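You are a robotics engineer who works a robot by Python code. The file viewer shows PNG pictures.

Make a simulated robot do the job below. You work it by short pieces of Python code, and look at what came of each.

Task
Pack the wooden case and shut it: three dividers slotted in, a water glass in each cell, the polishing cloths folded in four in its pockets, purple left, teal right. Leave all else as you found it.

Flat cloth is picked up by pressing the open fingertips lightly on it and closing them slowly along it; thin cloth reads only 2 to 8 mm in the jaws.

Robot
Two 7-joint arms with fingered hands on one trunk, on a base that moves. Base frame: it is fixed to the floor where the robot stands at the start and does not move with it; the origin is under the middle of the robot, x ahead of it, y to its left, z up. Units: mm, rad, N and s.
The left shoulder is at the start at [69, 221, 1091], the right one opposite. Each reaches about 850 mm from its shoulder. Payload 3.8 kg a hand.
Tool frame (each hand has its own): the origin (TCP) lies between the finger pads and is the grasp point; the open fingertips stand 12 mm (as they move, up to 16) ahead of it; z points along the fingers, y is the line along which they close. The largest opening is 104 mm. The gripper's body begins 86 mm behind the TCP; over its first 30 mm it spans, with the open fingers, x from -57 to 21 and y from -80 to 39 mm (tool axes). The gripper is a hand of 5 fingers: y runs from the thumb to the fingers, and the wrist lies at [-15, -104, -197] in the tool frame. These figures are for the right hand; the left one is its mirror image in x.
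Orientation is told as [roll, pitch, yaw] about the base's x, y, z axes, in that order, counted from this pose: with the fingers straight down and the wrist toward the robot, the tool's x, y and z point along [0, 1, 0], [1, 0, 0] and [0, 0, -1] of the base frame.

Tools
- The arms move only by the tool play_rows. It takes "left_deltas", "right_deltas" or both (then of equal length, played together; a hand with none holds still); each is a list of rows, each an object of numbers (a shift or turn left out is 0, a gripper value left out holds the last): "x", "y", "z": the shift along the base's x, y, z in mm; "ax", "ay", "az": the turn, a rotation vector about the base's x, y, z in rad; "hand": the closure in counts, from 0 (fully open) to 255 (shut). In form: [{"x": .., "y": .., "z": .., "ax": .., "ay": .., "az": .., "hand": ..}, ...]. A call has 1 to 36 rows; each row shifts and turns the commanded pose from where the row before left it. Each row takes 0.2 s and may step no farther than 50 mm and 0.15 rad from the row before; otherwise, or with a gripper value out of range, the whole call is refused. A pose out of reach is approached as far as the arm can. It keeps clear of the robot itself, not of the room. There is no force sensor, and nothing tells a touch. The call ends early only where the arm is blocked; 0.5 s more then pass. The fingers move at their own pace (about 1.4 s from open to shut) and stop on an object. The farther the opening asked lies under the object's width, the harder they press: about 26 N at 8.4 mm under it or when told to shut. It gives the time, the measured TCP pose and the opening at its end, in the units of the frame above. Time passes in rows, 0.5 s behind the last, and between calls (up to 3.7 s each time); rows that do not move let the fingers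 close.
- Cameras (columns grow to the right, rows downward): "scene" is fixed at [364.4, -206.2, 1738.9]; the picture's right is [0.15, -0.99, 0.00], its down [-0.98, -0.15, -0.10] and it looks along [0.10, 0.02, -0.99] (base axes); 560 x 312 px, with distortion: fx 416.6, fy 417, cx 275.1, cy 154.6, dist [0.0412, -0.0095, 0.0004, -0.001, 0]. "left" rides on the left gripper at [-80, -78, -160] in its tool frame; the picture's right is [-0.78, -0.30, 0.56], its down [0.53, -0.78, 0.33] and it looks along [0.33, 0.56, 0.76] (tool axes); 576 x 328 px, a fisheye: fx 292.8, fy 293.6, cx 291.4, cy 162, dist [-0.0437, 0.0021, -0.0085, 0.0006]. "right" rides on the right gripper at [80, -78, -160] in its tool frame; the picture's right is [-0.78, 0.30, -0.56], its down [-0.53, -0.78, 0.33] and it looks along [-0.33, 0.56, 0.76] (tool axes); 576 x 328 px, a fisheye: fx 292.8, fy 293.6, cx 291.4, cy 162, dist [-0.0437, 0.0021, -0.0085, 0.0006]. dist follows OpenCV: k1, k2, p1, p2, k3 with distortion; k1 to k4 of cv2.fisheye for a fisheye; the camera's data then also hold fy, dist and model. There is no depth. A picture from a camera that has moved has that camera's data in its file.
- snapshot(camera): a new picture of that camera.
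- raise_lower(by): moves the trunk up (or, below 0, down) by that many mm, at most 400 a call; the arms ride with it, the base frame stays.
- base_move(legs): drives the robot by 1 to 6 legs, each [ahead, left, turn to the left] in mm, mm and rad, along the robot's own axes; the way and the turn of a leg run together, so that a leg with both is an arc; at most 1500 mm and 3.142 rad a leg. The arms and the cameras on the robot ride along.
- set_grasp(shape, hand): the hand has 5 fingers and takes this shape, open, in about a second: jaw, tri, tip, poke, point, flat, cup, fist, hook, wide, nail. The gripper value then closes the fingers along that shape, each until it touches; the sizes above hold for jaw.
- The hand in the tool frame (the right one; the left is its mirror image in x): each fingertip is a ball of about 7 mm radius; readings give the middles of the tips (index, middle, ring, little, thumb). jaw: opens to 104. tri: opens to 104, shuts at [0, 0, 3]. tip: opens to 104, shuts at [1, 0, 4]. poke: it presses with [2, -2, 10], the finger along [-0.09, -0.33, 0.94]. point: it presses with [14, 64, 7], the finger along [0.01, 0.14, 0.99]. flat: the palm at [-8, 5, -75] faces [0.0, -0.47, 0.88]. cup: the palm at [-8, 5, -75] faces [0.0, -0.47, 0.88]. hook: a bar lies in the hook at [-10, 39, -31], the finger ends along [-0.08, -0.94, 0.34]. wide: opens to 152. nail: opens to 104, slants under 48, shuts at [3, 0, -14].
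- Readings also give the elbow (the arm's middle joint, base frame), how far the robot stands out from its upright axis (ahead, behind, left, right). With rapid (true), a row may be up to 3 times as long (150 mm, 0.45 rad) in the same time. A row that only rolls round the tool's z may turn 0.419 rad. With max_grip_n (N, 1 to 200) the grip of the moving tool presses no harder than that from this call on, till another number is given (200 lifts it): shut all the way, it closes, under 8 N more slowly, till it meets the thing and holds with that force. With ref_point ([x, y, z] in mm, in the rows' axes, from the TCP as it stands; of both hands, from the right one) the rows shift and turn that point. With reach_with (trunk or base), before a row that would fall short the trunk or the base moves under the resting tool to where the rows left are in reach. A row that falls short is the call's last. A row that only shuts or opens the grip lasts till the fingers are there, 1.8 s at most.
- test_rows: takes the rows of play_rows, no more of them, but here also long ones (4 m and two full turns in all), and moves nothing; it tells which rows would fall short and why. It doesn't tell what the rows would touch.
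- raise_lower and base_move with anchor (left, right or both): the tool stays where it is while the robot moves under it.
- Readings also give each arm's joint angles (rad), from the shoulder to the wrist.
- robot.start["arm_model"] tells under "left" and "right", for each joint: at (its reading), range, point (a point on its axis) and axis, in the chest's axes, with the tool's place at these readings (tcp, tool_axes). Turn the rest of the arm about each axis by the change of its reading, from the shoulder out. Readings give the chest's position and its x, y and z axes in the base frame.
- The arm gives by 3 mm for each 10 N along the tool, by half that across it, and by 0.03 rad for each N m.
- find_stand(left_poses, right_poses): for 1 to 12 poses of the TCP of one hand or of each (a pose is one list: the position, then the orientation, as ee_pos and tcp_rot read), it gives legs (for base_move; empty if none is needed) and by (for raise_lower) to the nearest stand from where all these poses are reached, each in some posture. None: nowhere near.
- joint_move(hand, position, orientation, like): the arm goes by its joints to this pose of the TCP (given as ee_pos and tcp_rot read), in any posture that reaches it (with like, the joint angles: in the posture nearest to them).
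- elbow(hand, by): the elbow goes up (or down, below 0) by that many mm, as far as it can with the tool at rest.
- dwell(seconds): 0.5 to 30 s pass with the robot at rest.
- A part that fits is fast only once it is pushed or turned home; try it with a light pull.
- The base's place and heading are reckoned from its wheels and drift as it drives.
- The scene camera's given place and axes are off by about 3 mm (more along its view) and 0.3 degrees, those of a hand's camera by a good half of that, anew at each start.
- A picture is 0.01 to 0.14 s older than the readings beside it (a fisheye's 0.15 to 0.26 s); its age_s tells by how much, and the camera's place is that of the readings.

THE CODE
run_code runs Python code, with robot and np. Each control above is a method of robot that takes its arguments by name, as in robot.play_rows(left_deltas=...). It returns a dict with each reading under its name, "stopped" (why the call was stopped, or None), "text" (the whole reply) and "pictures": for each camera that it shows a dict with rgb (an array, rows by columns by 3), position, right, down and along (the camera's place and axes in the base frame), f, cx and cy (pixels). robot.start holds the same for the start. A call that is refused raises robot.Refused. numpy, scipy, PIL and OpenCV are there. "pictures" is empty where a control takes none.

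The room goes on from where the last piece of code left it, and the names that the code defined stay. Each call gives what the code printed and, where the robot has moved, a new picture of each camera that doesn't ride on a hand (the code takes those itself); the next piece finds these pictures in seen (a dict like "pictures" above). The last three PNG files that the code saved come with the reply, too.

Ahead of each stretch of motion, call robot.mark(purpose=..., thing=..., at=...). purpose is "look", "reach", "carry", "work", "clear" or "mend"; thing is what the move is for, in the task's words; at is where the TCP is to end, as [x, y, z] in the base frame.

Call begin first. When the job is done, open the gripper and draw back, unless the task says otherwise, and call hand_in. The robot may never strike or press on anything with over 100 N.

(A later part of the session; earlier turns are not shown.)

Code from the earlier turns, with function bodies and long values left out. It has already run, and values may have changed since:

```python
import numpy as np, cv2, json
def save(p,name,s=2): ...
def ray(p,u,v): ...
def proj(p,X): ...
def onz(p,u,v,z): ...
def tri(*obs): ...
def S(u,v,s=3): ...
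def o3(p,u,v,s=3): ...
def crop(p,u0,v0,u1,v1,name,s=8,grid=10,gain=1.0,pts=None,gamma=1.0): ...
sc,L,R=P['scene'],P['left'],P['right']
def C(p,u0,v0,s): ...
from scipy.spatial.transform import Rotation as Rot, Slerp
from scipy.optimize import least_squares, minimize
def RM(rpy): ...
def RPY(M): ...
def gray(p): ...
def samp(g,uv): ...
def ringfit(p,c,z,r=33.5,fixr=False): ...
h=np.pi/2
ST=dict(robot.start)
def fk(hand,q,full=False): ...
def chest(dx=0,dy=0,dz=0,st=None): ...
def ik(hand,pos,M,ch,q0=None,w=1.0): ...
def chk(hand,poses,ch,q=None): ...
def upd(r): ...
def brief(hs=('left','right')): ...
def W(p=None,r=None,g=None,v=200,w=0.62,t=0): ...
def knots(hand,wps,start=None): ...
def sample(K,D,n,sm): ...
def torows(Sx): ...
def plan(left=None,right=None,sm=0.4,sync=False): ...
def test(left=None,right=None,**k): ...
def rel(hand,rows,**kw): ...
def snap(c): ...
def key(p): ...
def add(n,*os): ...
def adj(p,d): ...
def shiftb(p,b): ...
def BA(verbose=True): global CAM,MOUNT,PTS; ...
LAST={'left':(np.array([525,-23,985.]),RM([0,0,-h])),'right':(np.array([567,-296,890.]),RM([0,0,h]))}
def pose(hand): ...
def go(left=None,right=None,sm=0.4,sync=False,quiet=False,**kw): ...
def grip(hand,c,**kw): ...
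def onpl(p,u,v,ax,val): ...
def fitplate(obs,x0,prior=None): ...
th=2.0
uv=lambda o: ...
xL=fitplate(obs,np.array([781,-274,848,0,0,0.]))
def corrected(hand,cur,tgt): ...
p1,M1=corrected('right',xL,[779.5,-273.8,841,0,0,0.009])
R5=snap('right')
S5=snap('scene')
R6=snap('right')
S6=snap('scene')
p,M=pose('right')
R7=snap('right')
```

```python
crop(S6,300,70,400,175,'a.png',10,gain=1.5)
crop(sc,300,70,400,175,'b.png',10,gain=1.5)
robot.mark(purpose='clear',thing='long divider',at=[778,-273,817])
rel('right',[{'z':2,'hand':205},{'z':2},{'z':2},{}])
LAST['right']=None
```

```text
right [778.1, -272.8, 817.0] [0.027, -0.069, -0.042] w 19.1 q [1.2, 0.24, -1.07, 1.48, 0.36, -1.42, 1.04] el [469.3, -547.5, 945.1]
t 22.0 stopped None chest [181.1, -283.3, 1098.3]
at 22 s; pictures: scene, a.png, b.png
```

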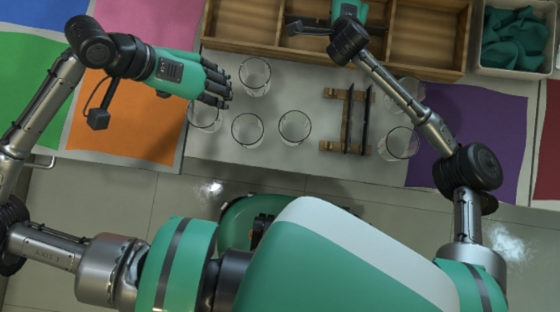

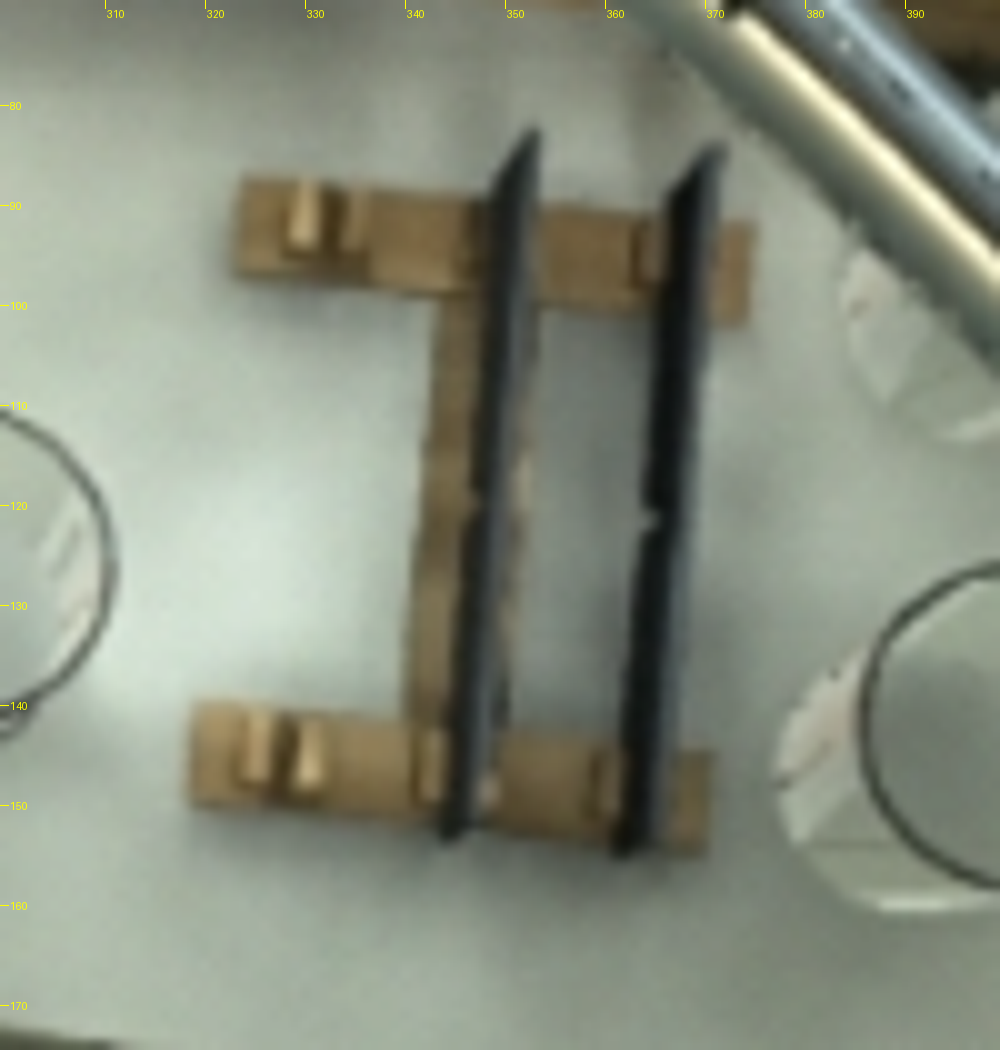

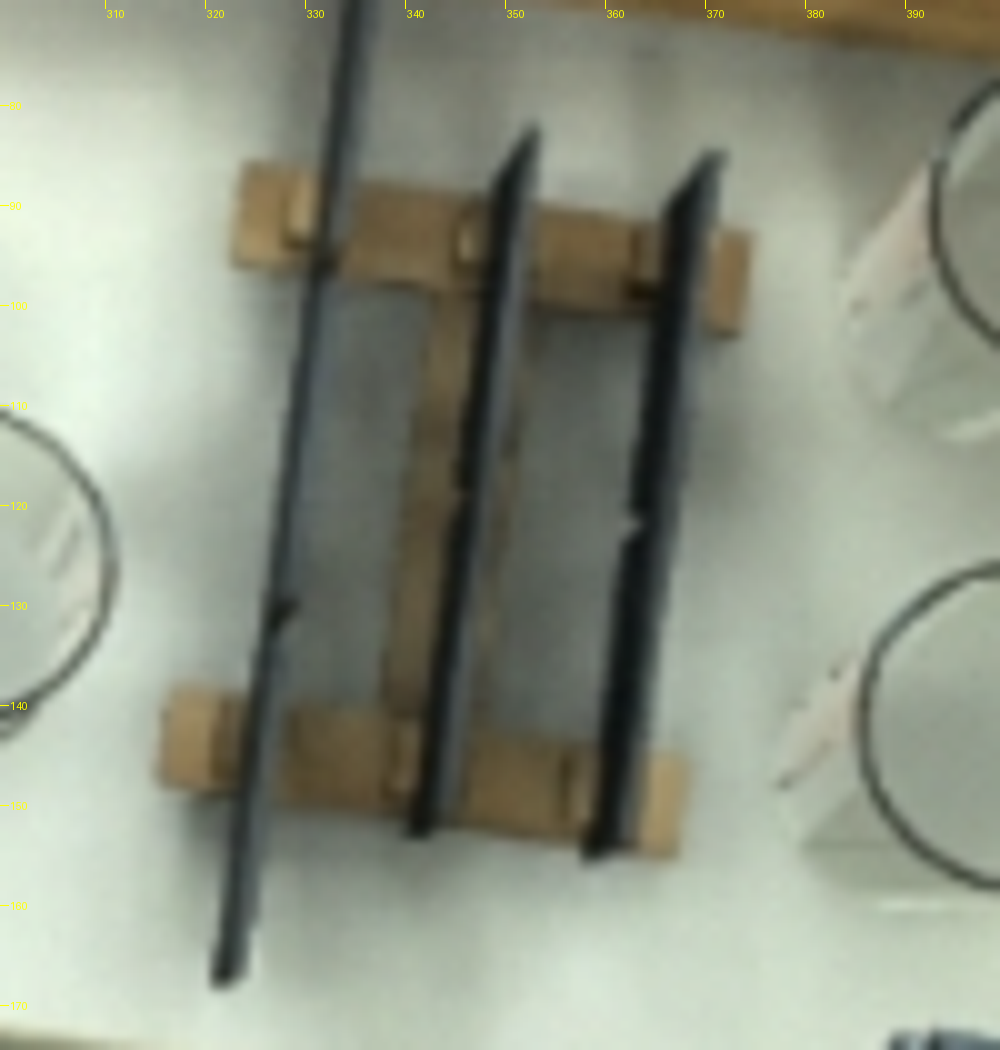

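```python
rD=[0,-0.07,h]
test(right=[W([778,-273,885]),W([570,-337,885],rD),W([570,-337,817]),W([570,-337,900]),W([779.5,-233.5,885],[0,-0.07,h-0.04]),W([779.5,-233.5,815])])
robot.mark(purpose='reach',thing='short divider',at=[569.6,-337.2,817])
go(right=[W([778,-273,850],v=100),W([770,-275,895],v=150),W([590,-333,895],rD),W([569.6,-337.2,880],v=120),W([569.6,-337.2,850],v=80)])
R8=snap('right'); save(R8,'a.png',3)
crop(R8,100,120,340,328,'b.png',6,gain=2.0,gamma=0.85)
```

```text
every row is in reach
right fingertips at the last pose, as now bent (base frame): [[771.0, -216.0, 811.0], [789.0, -217.0, 811.0], [804.0, -245.0, 872.0], [815.0, -248.0, 879.0], [779.0, -251.0, 809.0]]
right [570.2, -337.9, 849.9] [0.001, -0.078, 1.571] w 20.2 q [0.97, 0.81, -0.82, 2.05, 1.54, -1.28, -0.6] el [384.0, -699.9, 947.9]
t 26.9 stopped None chest [180.9, -283.4, 1098.8]
at 27 s; pictures: scene, a.png, b.png
```

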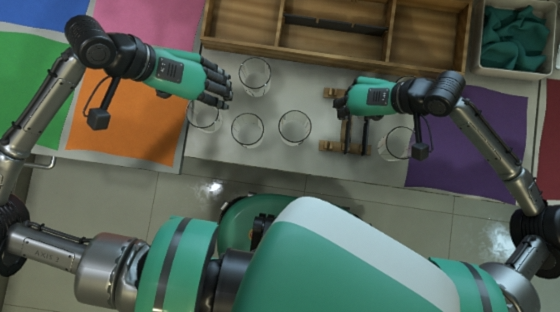

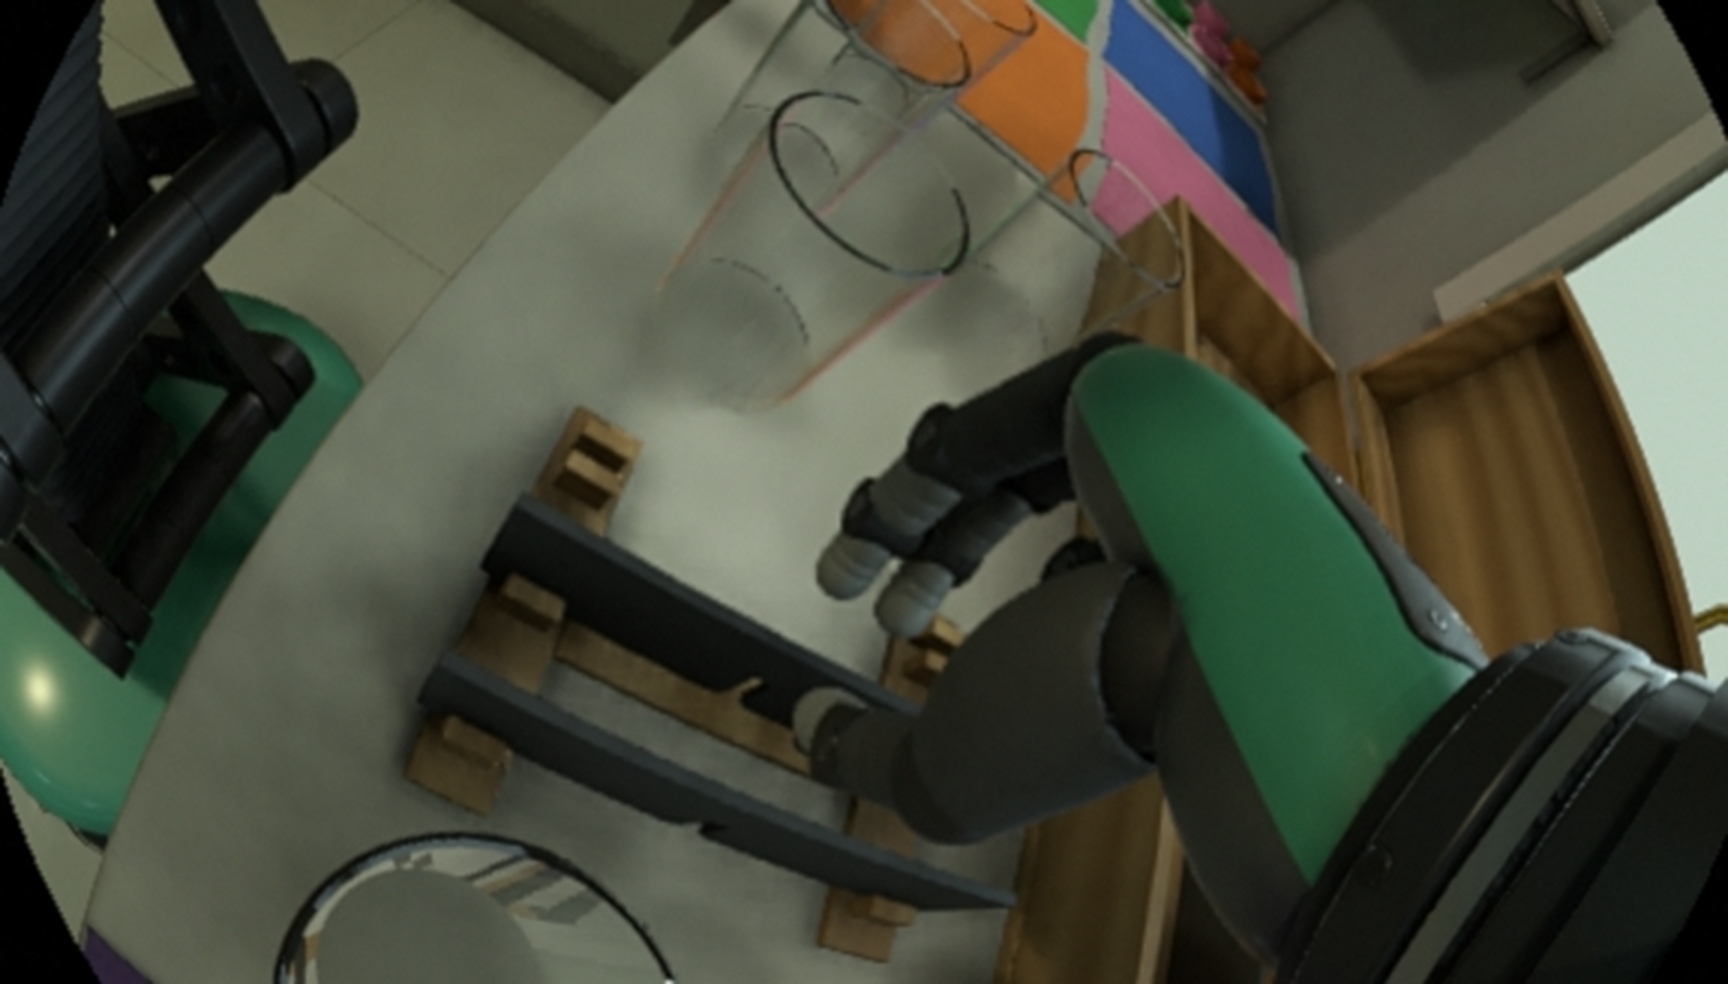

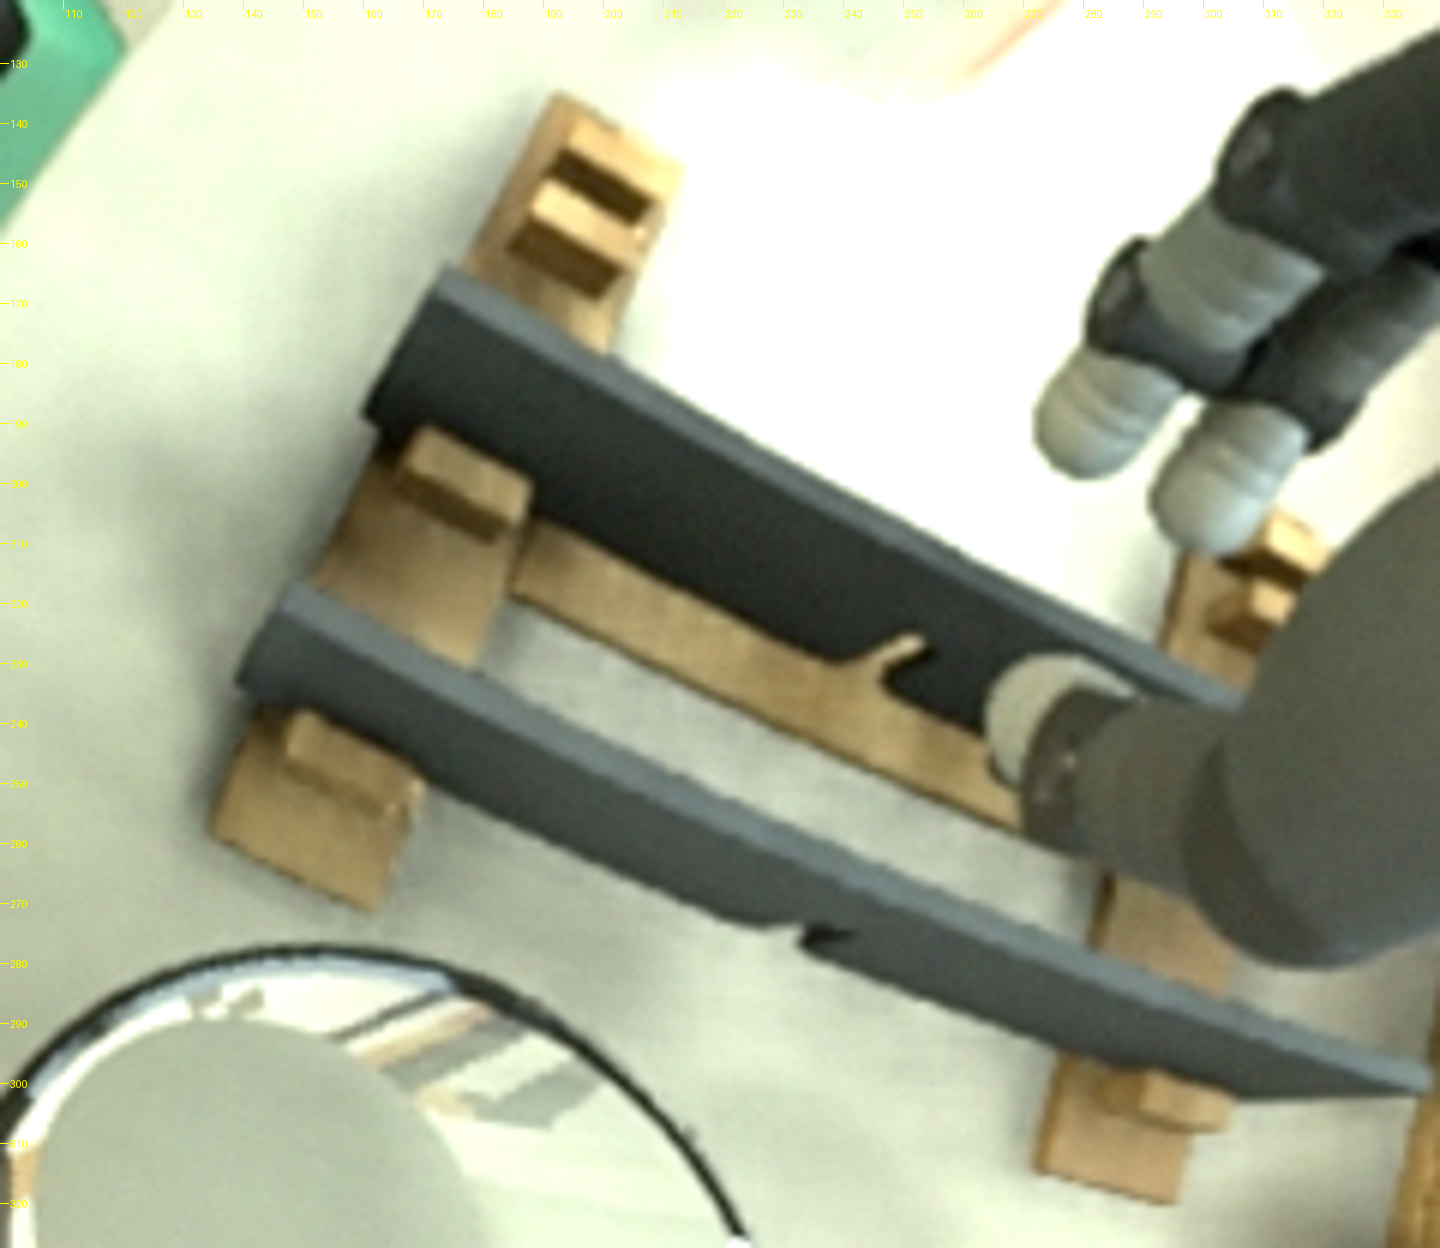

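```python
def cal(p,c): return adj(p,MOUNT[c])
c8=cal(R8,'right'); e8=C(c8,100,120,6)
for nm,o in dict(n1=e8(443,278),m1=e8(1230,698),n2=e8(290,592),f2=e8(1430,1078)).items(): print(nm,onz(*o,827).round(1))
for nm,o in dict(nb1=e8(362,410),slot1=e8(865,678),nb2=e8(237,682),slot2=e8(780,938)).items(): print(nm,onz(*o,782.5).round(1))
p,M=np.array(ST['right_ee_pos']),RM(ST['right_tcp_rot'])
for nm,q in dict(tip=(820,720),ipout=(830,785),mid=(900,815),thick1=(950,843),thick2=(1050,812),base=(1150,762),inner=(930,680),inner2=(1040,590),pip=(935,408),dip=(862,482),mcp=(1120,335)).items():
    o,d=ray(*o3(c8,*q)); o=M.T@(o-p); d=M.T@d
    print(nm,[(o+d*(xx-o[0])/d[0]).round() for xx in (10,0,-10)])
```

```text
n1 [ 492.3 -338.1  827. ]
m1 [ 604.5 -332.   827. ]
n2 [ 494.4 -378.5  827. ]
f2 [ 652.3 -369.9  827. ]
nb1 [ 492.1 -338.9  782.5]
slot1 [ 572.5 -335.   782.5]
nb2 [ 494.4 -380.3  782.5]
slot2 [ 574.1 -375.7  782.5]
tip [array([ 10., -26., -17.]), array([  0., -18.,   3.]), array([-10., -11.,  24.])]
ipout [array([ 10., -40., -30.]), array([ -0., -35., -11.]), array([-10., -29.,   8.])]
mid [array([ 10., -46., -54.]), array([  0., -42., -38.]), array([-10., -37., -23.])]
thick1 [array([ 10., -51., -68.]), array([  0., -47., -54.]), array([-10., -44., -41.])]
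thick2 [array([ 10., -48., -85.]), array([  0., -43., -74.]), array([-10., -39., -63.])]
base [array([  10.,  -43., -100.]), array([  0., -38., -91.]), array([-10., -33., -82.])]
inner [array([ 10., -23., -50.]), array([  0., -15., -35.]), array([-10.,  -7., -19.])]
inner2 [array([ 10., -12., -73.]), array([  0.,  -3., -60.]), array([-10.,   7., -47.])]
pip [array([ 10.,  53., -19.]), array([ 0., 72.,  1.]), array([-10.,  91.,  22.])]
dip [array([10., 42.,  6.]), array([ 0., 59., 30.]), array([-10.,  77.,  54.])]
mcp [array([ 10.,  38., -80.]), array([  0.,  55., -68.]), array([-10.,  72., -57.])]
at 27 s; pictures: none, as the robot has not moved
```

```python
robot.mark(purpose='reach',thing='short divider',at=[543,-336.3,817])
go(right=[W([543,-336.3,842],rD,v=70),W([543,-336.3,817],v=60)])
grip('right',255)
robot.mark(purpose='carry',thing='short divider',at=[751.5,-233.5,817])
go(right=[W([543,-336.3,845],v=70),W([560,-332,900],v=150),W([745,-237,895],[0,-0.07,h-0.04]),W([751.5,-233.5,880],v=80)])
R9=snap('right'); S9=snap('scene'); save(R9,'a.png',3); crop(S9,250,0,420,110,'c.png',8,gain=1.3)
```

```text
right [542.8, -336.7, 815.5] [0.001, -0.07, 1.569] w 20.2 q [0.88, 0.86, -0.85, 2.13, 1.47, -1.21, -0.59] el [361.2, -713.0, 943.0]
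t 28.6 stopped None chest [180.8, -283.5, 1098.8]
right [543.0, -336.7, 815.7] [0.001, -0.067, 1.572] w 0.0 q [0.88, 0.86, -0.85, 2.13, 1.47, -1.21, -0.59] el [361.2, -713.0, 943.0]
t 30.2 stopped None chest [180.8, -283.4, 1098.8]
[[10.5, 2.8, 2.6], [-9.6, 5.4, 3.8], [-24.7, -6.0, -59.9], [-35.8, -7.4, -67.3], [0.9, -8.7, 1.6]]
right [751.2, -231.6, 880.8] [0.003, -0.068, 1.528] w 0.0 q [1.4, 0.17, -0.92, 1.06, 1.47, -1.36, -0.84] el [498.4, -528.4, 1001.4]
t 33.4 stopped None chest [180.9, -283.5, 1098.7]
at 33 s; pictures: scene, a.png, c.png
```

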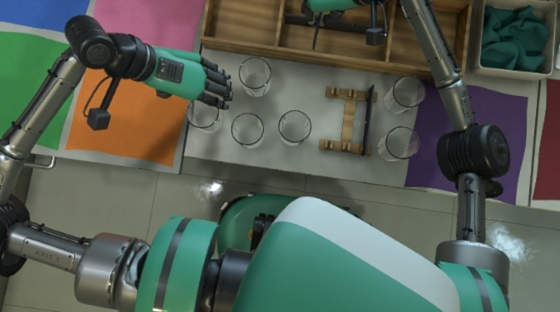

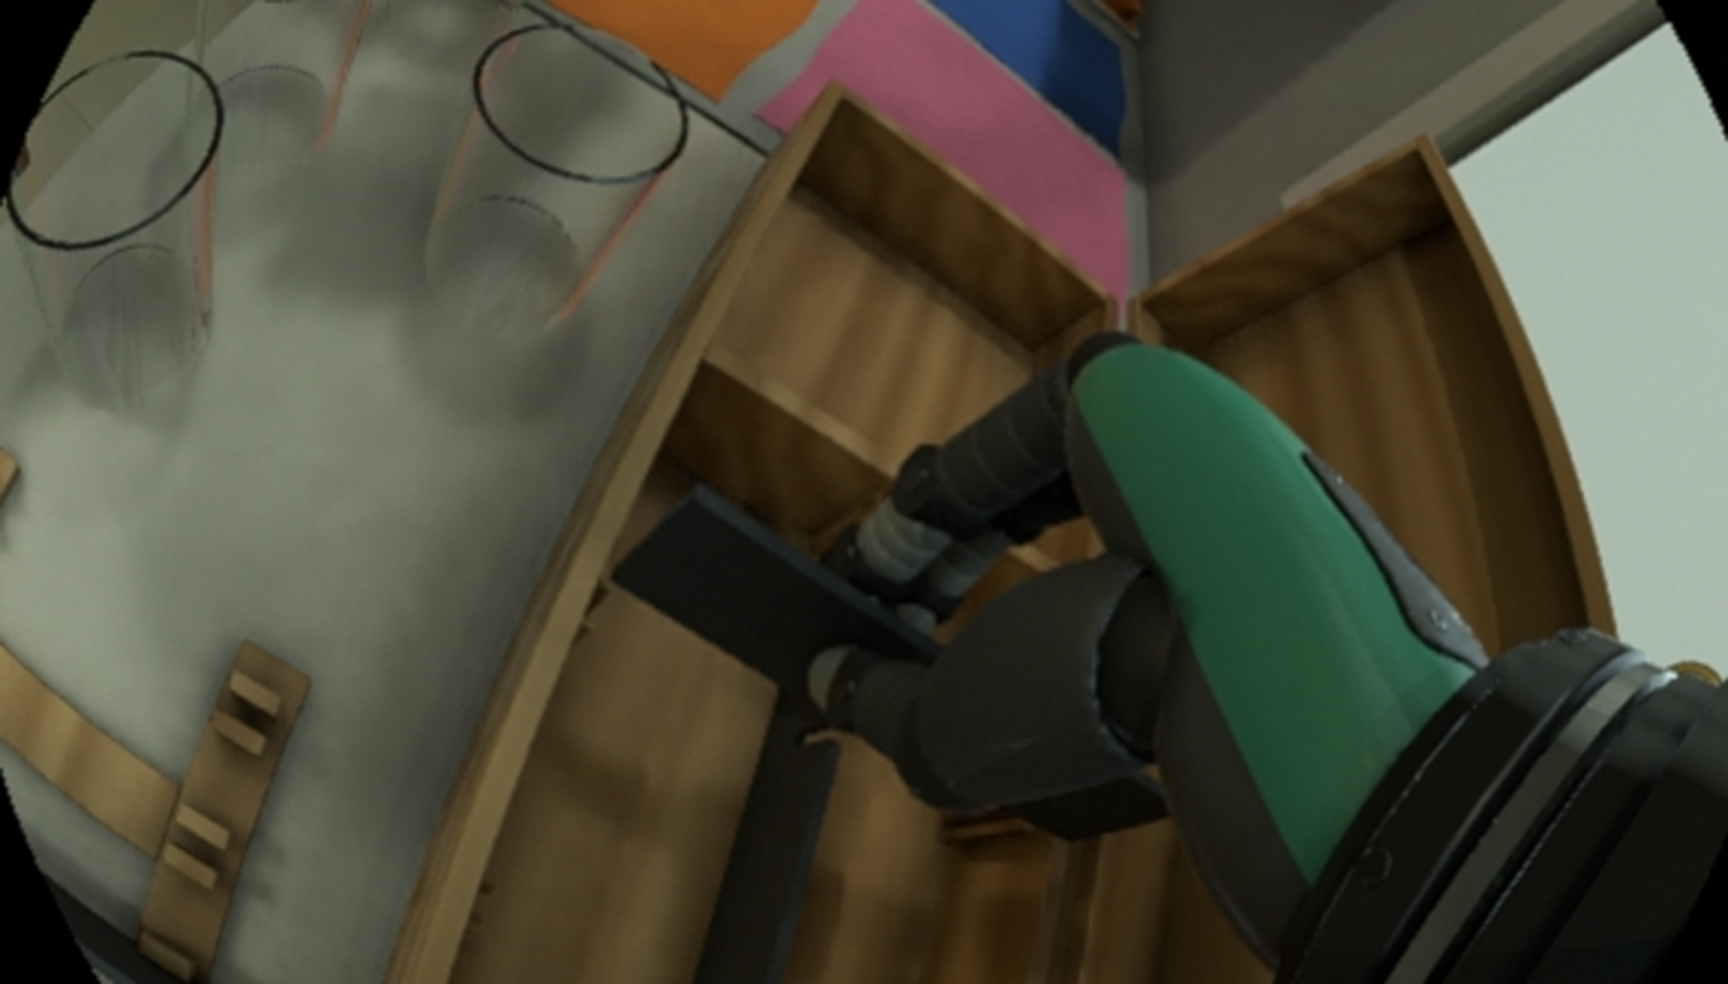

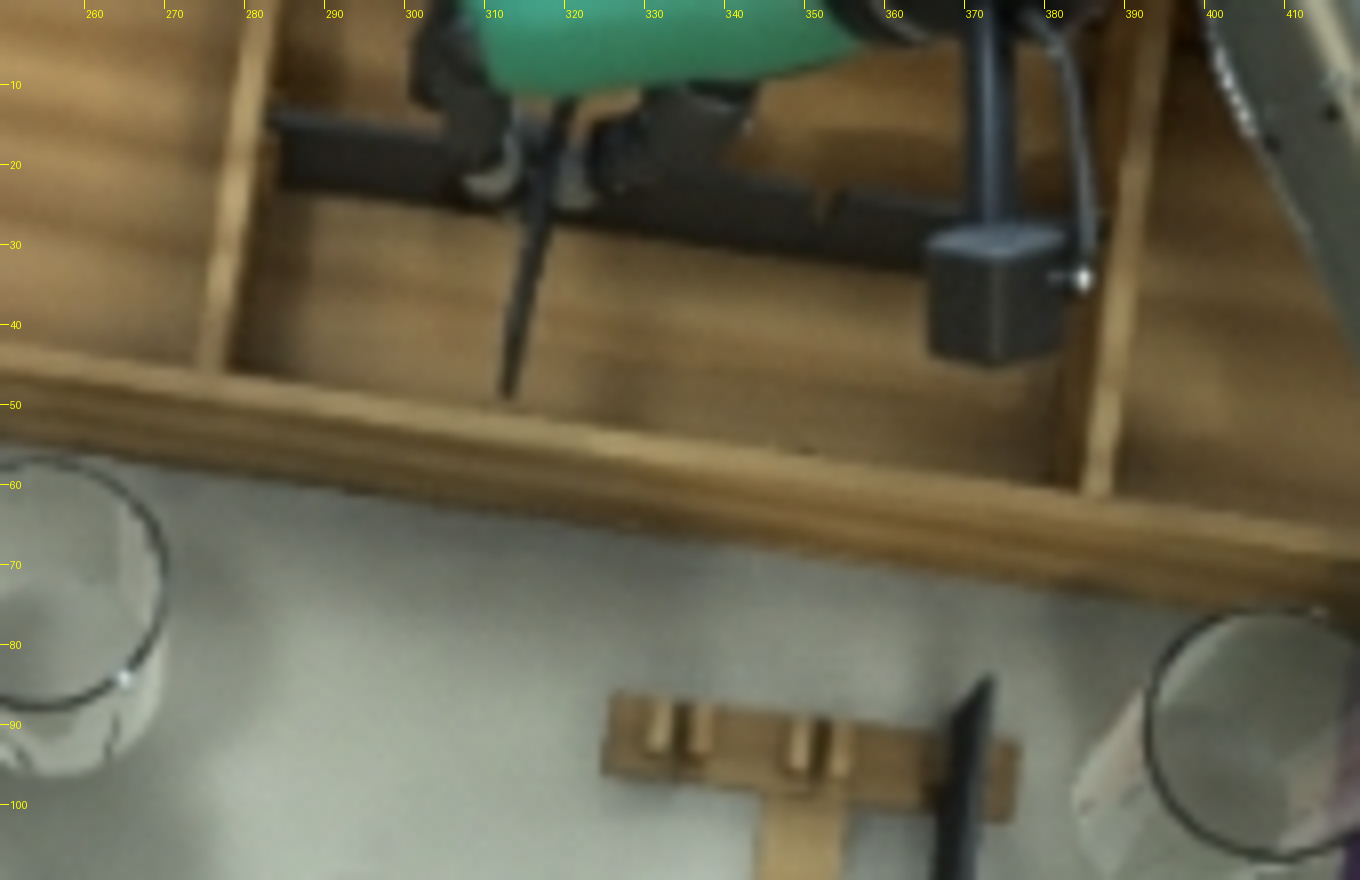

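```python
crop(R9,170,105,330,265,'a.png',8,gain=2.6,gamma=0.8)
crop(R9,290,235,410,328,'b.png',11,gain=3.2,gamma=0.8)
crop(R9,230,10,500,130,'c.png',5,gain=1.8,gamma=0.9)
```

```text
at 33 s; pictures: a.png, b.png, c.png
```

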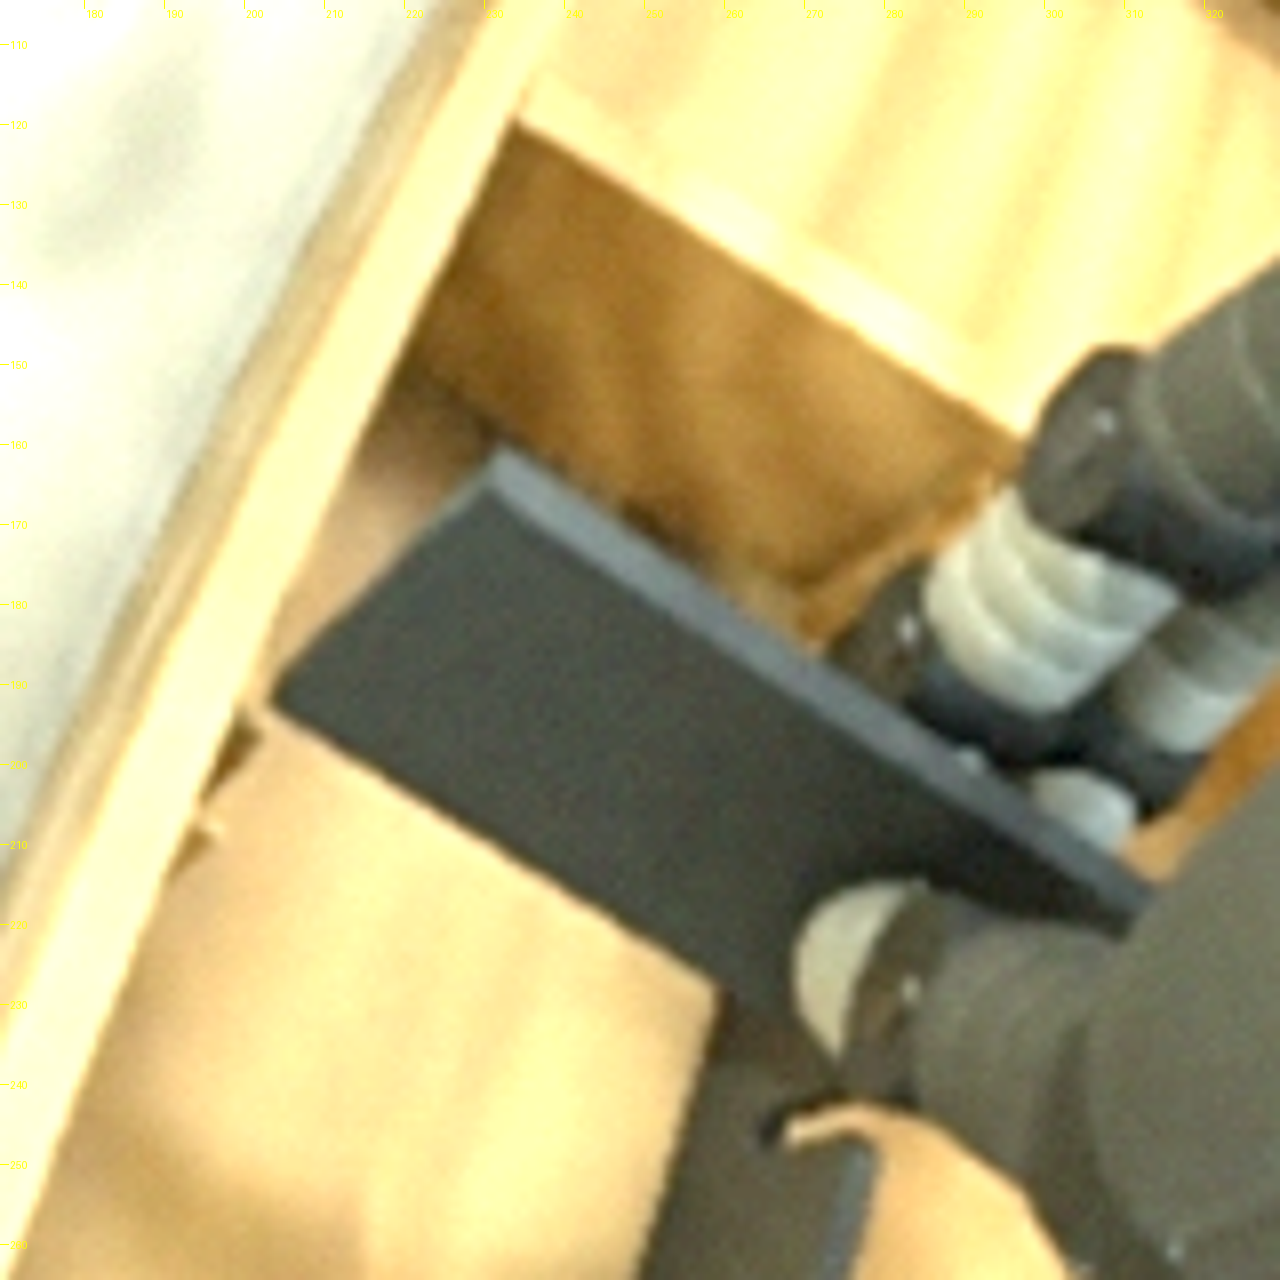

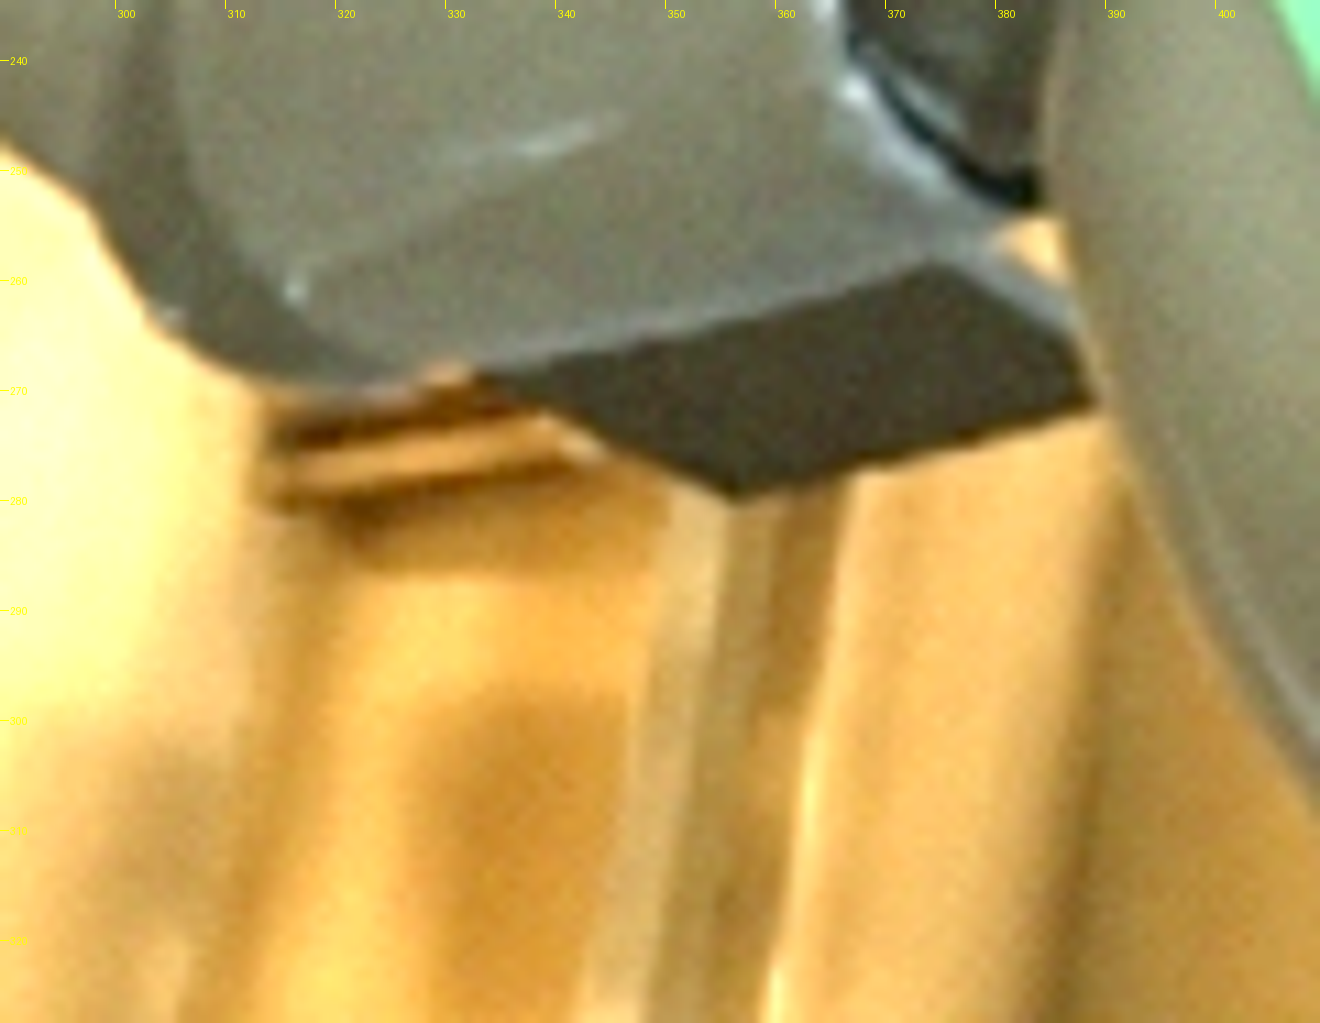

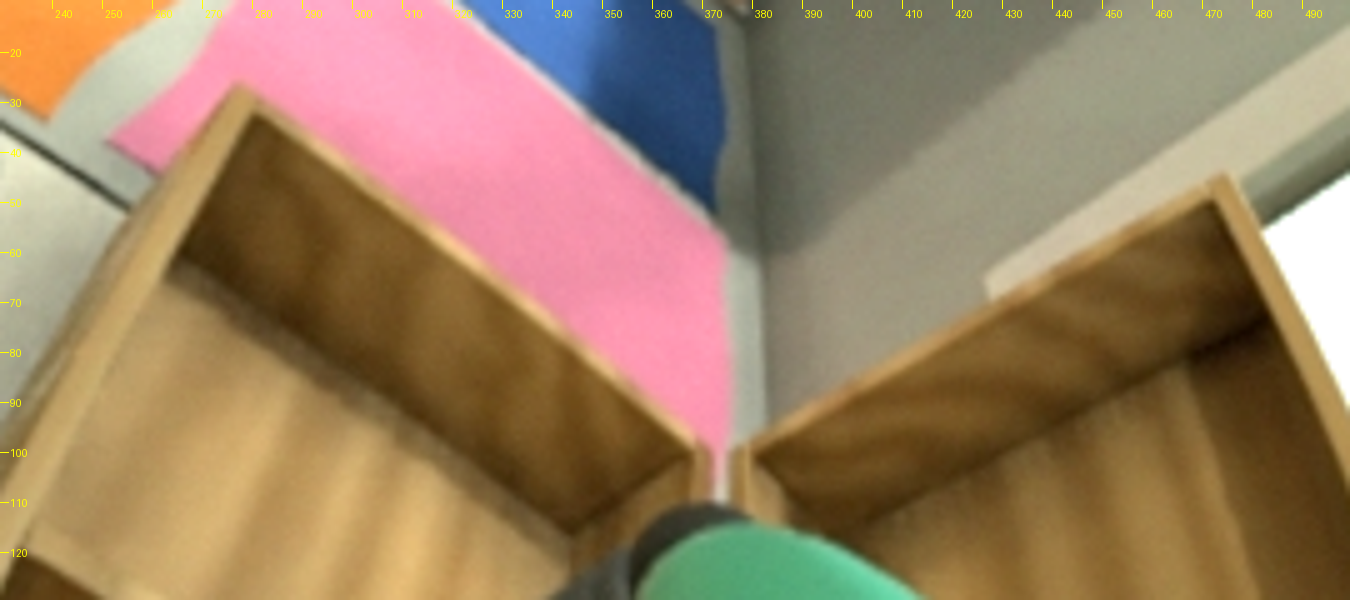

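```python
CC=np.array([779.5,-273.8,0]); CY=0.009
def cw(X): return (Rot.from_rotvec([0,0,CY]).as_matrix()@np.array(X,float).T).T+CC
def resid(cam,uv,X):
    X=np.array(X,float)
    if X.ndim==1: return list(proj(cam,X)[0]-uv)
    pts=proj(cam,np.linspace(X[0],X[1],120)); i=np.argmin(np.linalg.norm(pts[:-1]-uv,axis=1)); t=pts[i+1]-pts[i]; t/=np.linalg.norm(t); d=uv-pts[i]
    return [t[0]*d[1]-t[1]*d[0]]
def fitcam(p,c,obs):
    p0=cal(p,c); sp=np.array([1.2,1.2,1.2,.004,.004,.004])
    def f(x):
        q=adj(p0,x*sp); return np.r_[np.concatenate([resid(q,np.array(o[1:]),X) for o,X in obs])/0.6,x]
    o=least_squares(f,np.zeros(6)); print('cam res',(o.fun[:-6]*.6).round(1),'corr',(o.x*sp).round(3)); return adj(p0,o.x*sp)
a9=C(R9,170,105,8); b9=C(R9,290,235,11); c9_=C(R9,230,10,5); s9=C(S9,250,0,8)
FW=cw([[-80,290,838.5],[-80,-290,838.5]]); BW=cw([[80,290,838.5],[80,-290,838.5]])
c9=fitcam(R9,'right',[(a9(513,120),cw([-80,120.6,838.5])),(a9(15,1280),FW),(o3(R9,450,980),FW),(a9(255,718),cw([-77.5,46,830])),(a9(212,830),cw([-77.5,34.6,830])),(b9(590,452),cw([77.5,34.6,830])),(b9(668,490),BW),(b9(578,1020),BW),(c9_(255,112),FW),(c9_(693,452),BW),(a9(1020,440),cw([[-80,120.6,838.5],[80,120.6,838.5]]))])
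print(onz(c9,*c9_(255,112)[1:],838.5),onz(c9,*c9_(693,452)[1:],838.5), 'slot bottom',onpl(c9,*a9(778,1135)[1:],0,779),'long top',onz(c9,*a9(855,1230)[1:],831),'longbot',onz(c9,*a9(665,1180)[1:],786))
HS=78.3
obs9=[(c9,uv(a9(487,483)),[-HS,-th,45],1),(c9,uv(a9(503,448)),[-HS,th,45],1),(c9,uv(a9(270,700)),[-HS,-th,0],1),(c9,uv(b9(735,505)),[HS,-th,0],1),
(c9,uv(a9(715,988)),np.array([[-HS,-th,0],[HS,-th,0]]),1),(c9,uv(a9(1150,885)),np.array([[-HS,th,45],[HS,th,45]]),1),(c9,uv(b9(1070,335)),np.array([[-HS,-th,45],[HS,-th,45]]),1),(c9,uv(b9(1100,408)),np.array([[HS,-th,0],[HS,-th,45]]),1),
(CAM['sc'],uv(s9(507,398)),[-HS,0,0],.7)]
import warnings; warnings.simplefilter('ignore')
xS=fitplate(obs9,np.array([779.5,-233.5,848,0,0,0.])); print(xS.round(3),cw([0,40.3,0]))
```

```text
cam res [ 0.2  0.1 -0.2  0.3 -0.8  0.8 -0.7 -0.6  0.1  0.   0.3 -0.1 -0.1  0.6  0.3] corr [-2.03   0.595 -2.552 -0.001 -0.002  0.001]
[697.02987018  13.48161818 838.5       ] [855.58870515  14.58070018 838.5       ] slot bottom [ 779.         -233.62601284  807.99426183] long top [ 779.31841451 -248.42143865  831.        ] longbot [ 776.85449222 -237.04020333  786.        ]
res [-0.4  0.3  0.1 -0.2 -0.1  0.6 -0.4  0.   0.6  0.8 -0.1 -0.4 -0.3  0.2]
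[ 777.564 -238.331  849.547   -0.069    0.002   -0.074] [ 779.1373049  -233.50163214    0.        ]
at 33 s; pictures: none, as the robot has not moved
```

```python
p1,M1=corrected('right',xS,[779.1,-233.5,840,0,0,0.009]); print(p1,RPY(M1))
go(right=[W(p1+[0,0,4],M1,v=40,w=0.25),W(p1,v=30)])
R10=snap('right'); S10=snap('scene')
crop(R10,170,105,330,265,'a.png',8,gain=2.6,gamma=0.8)
crop(R10,290,235,410,328,'b.png',11,gain=3.2,gamma=0.8)
crop(S10,250,0,420,110,'c.png',8,gain=1.3)
```

```text
[ 752.582108   -232.2202443   870.96770754] [-0.00042296 -0.13809301  1.61259512]
right [752.0, -232.3, 869.9] [0.005, -0.14, 1.612] w 0.0 q [1.37, 0.16, -0.88, 1.0, 1.53, -1.37, -0.99] el [495.6, -528.0, 993.8]
t 34.7 stopped None chest [180.9, -283.4, 1098.7]
at 35 s; pictures: scene, a.png, b.png, c.png
```

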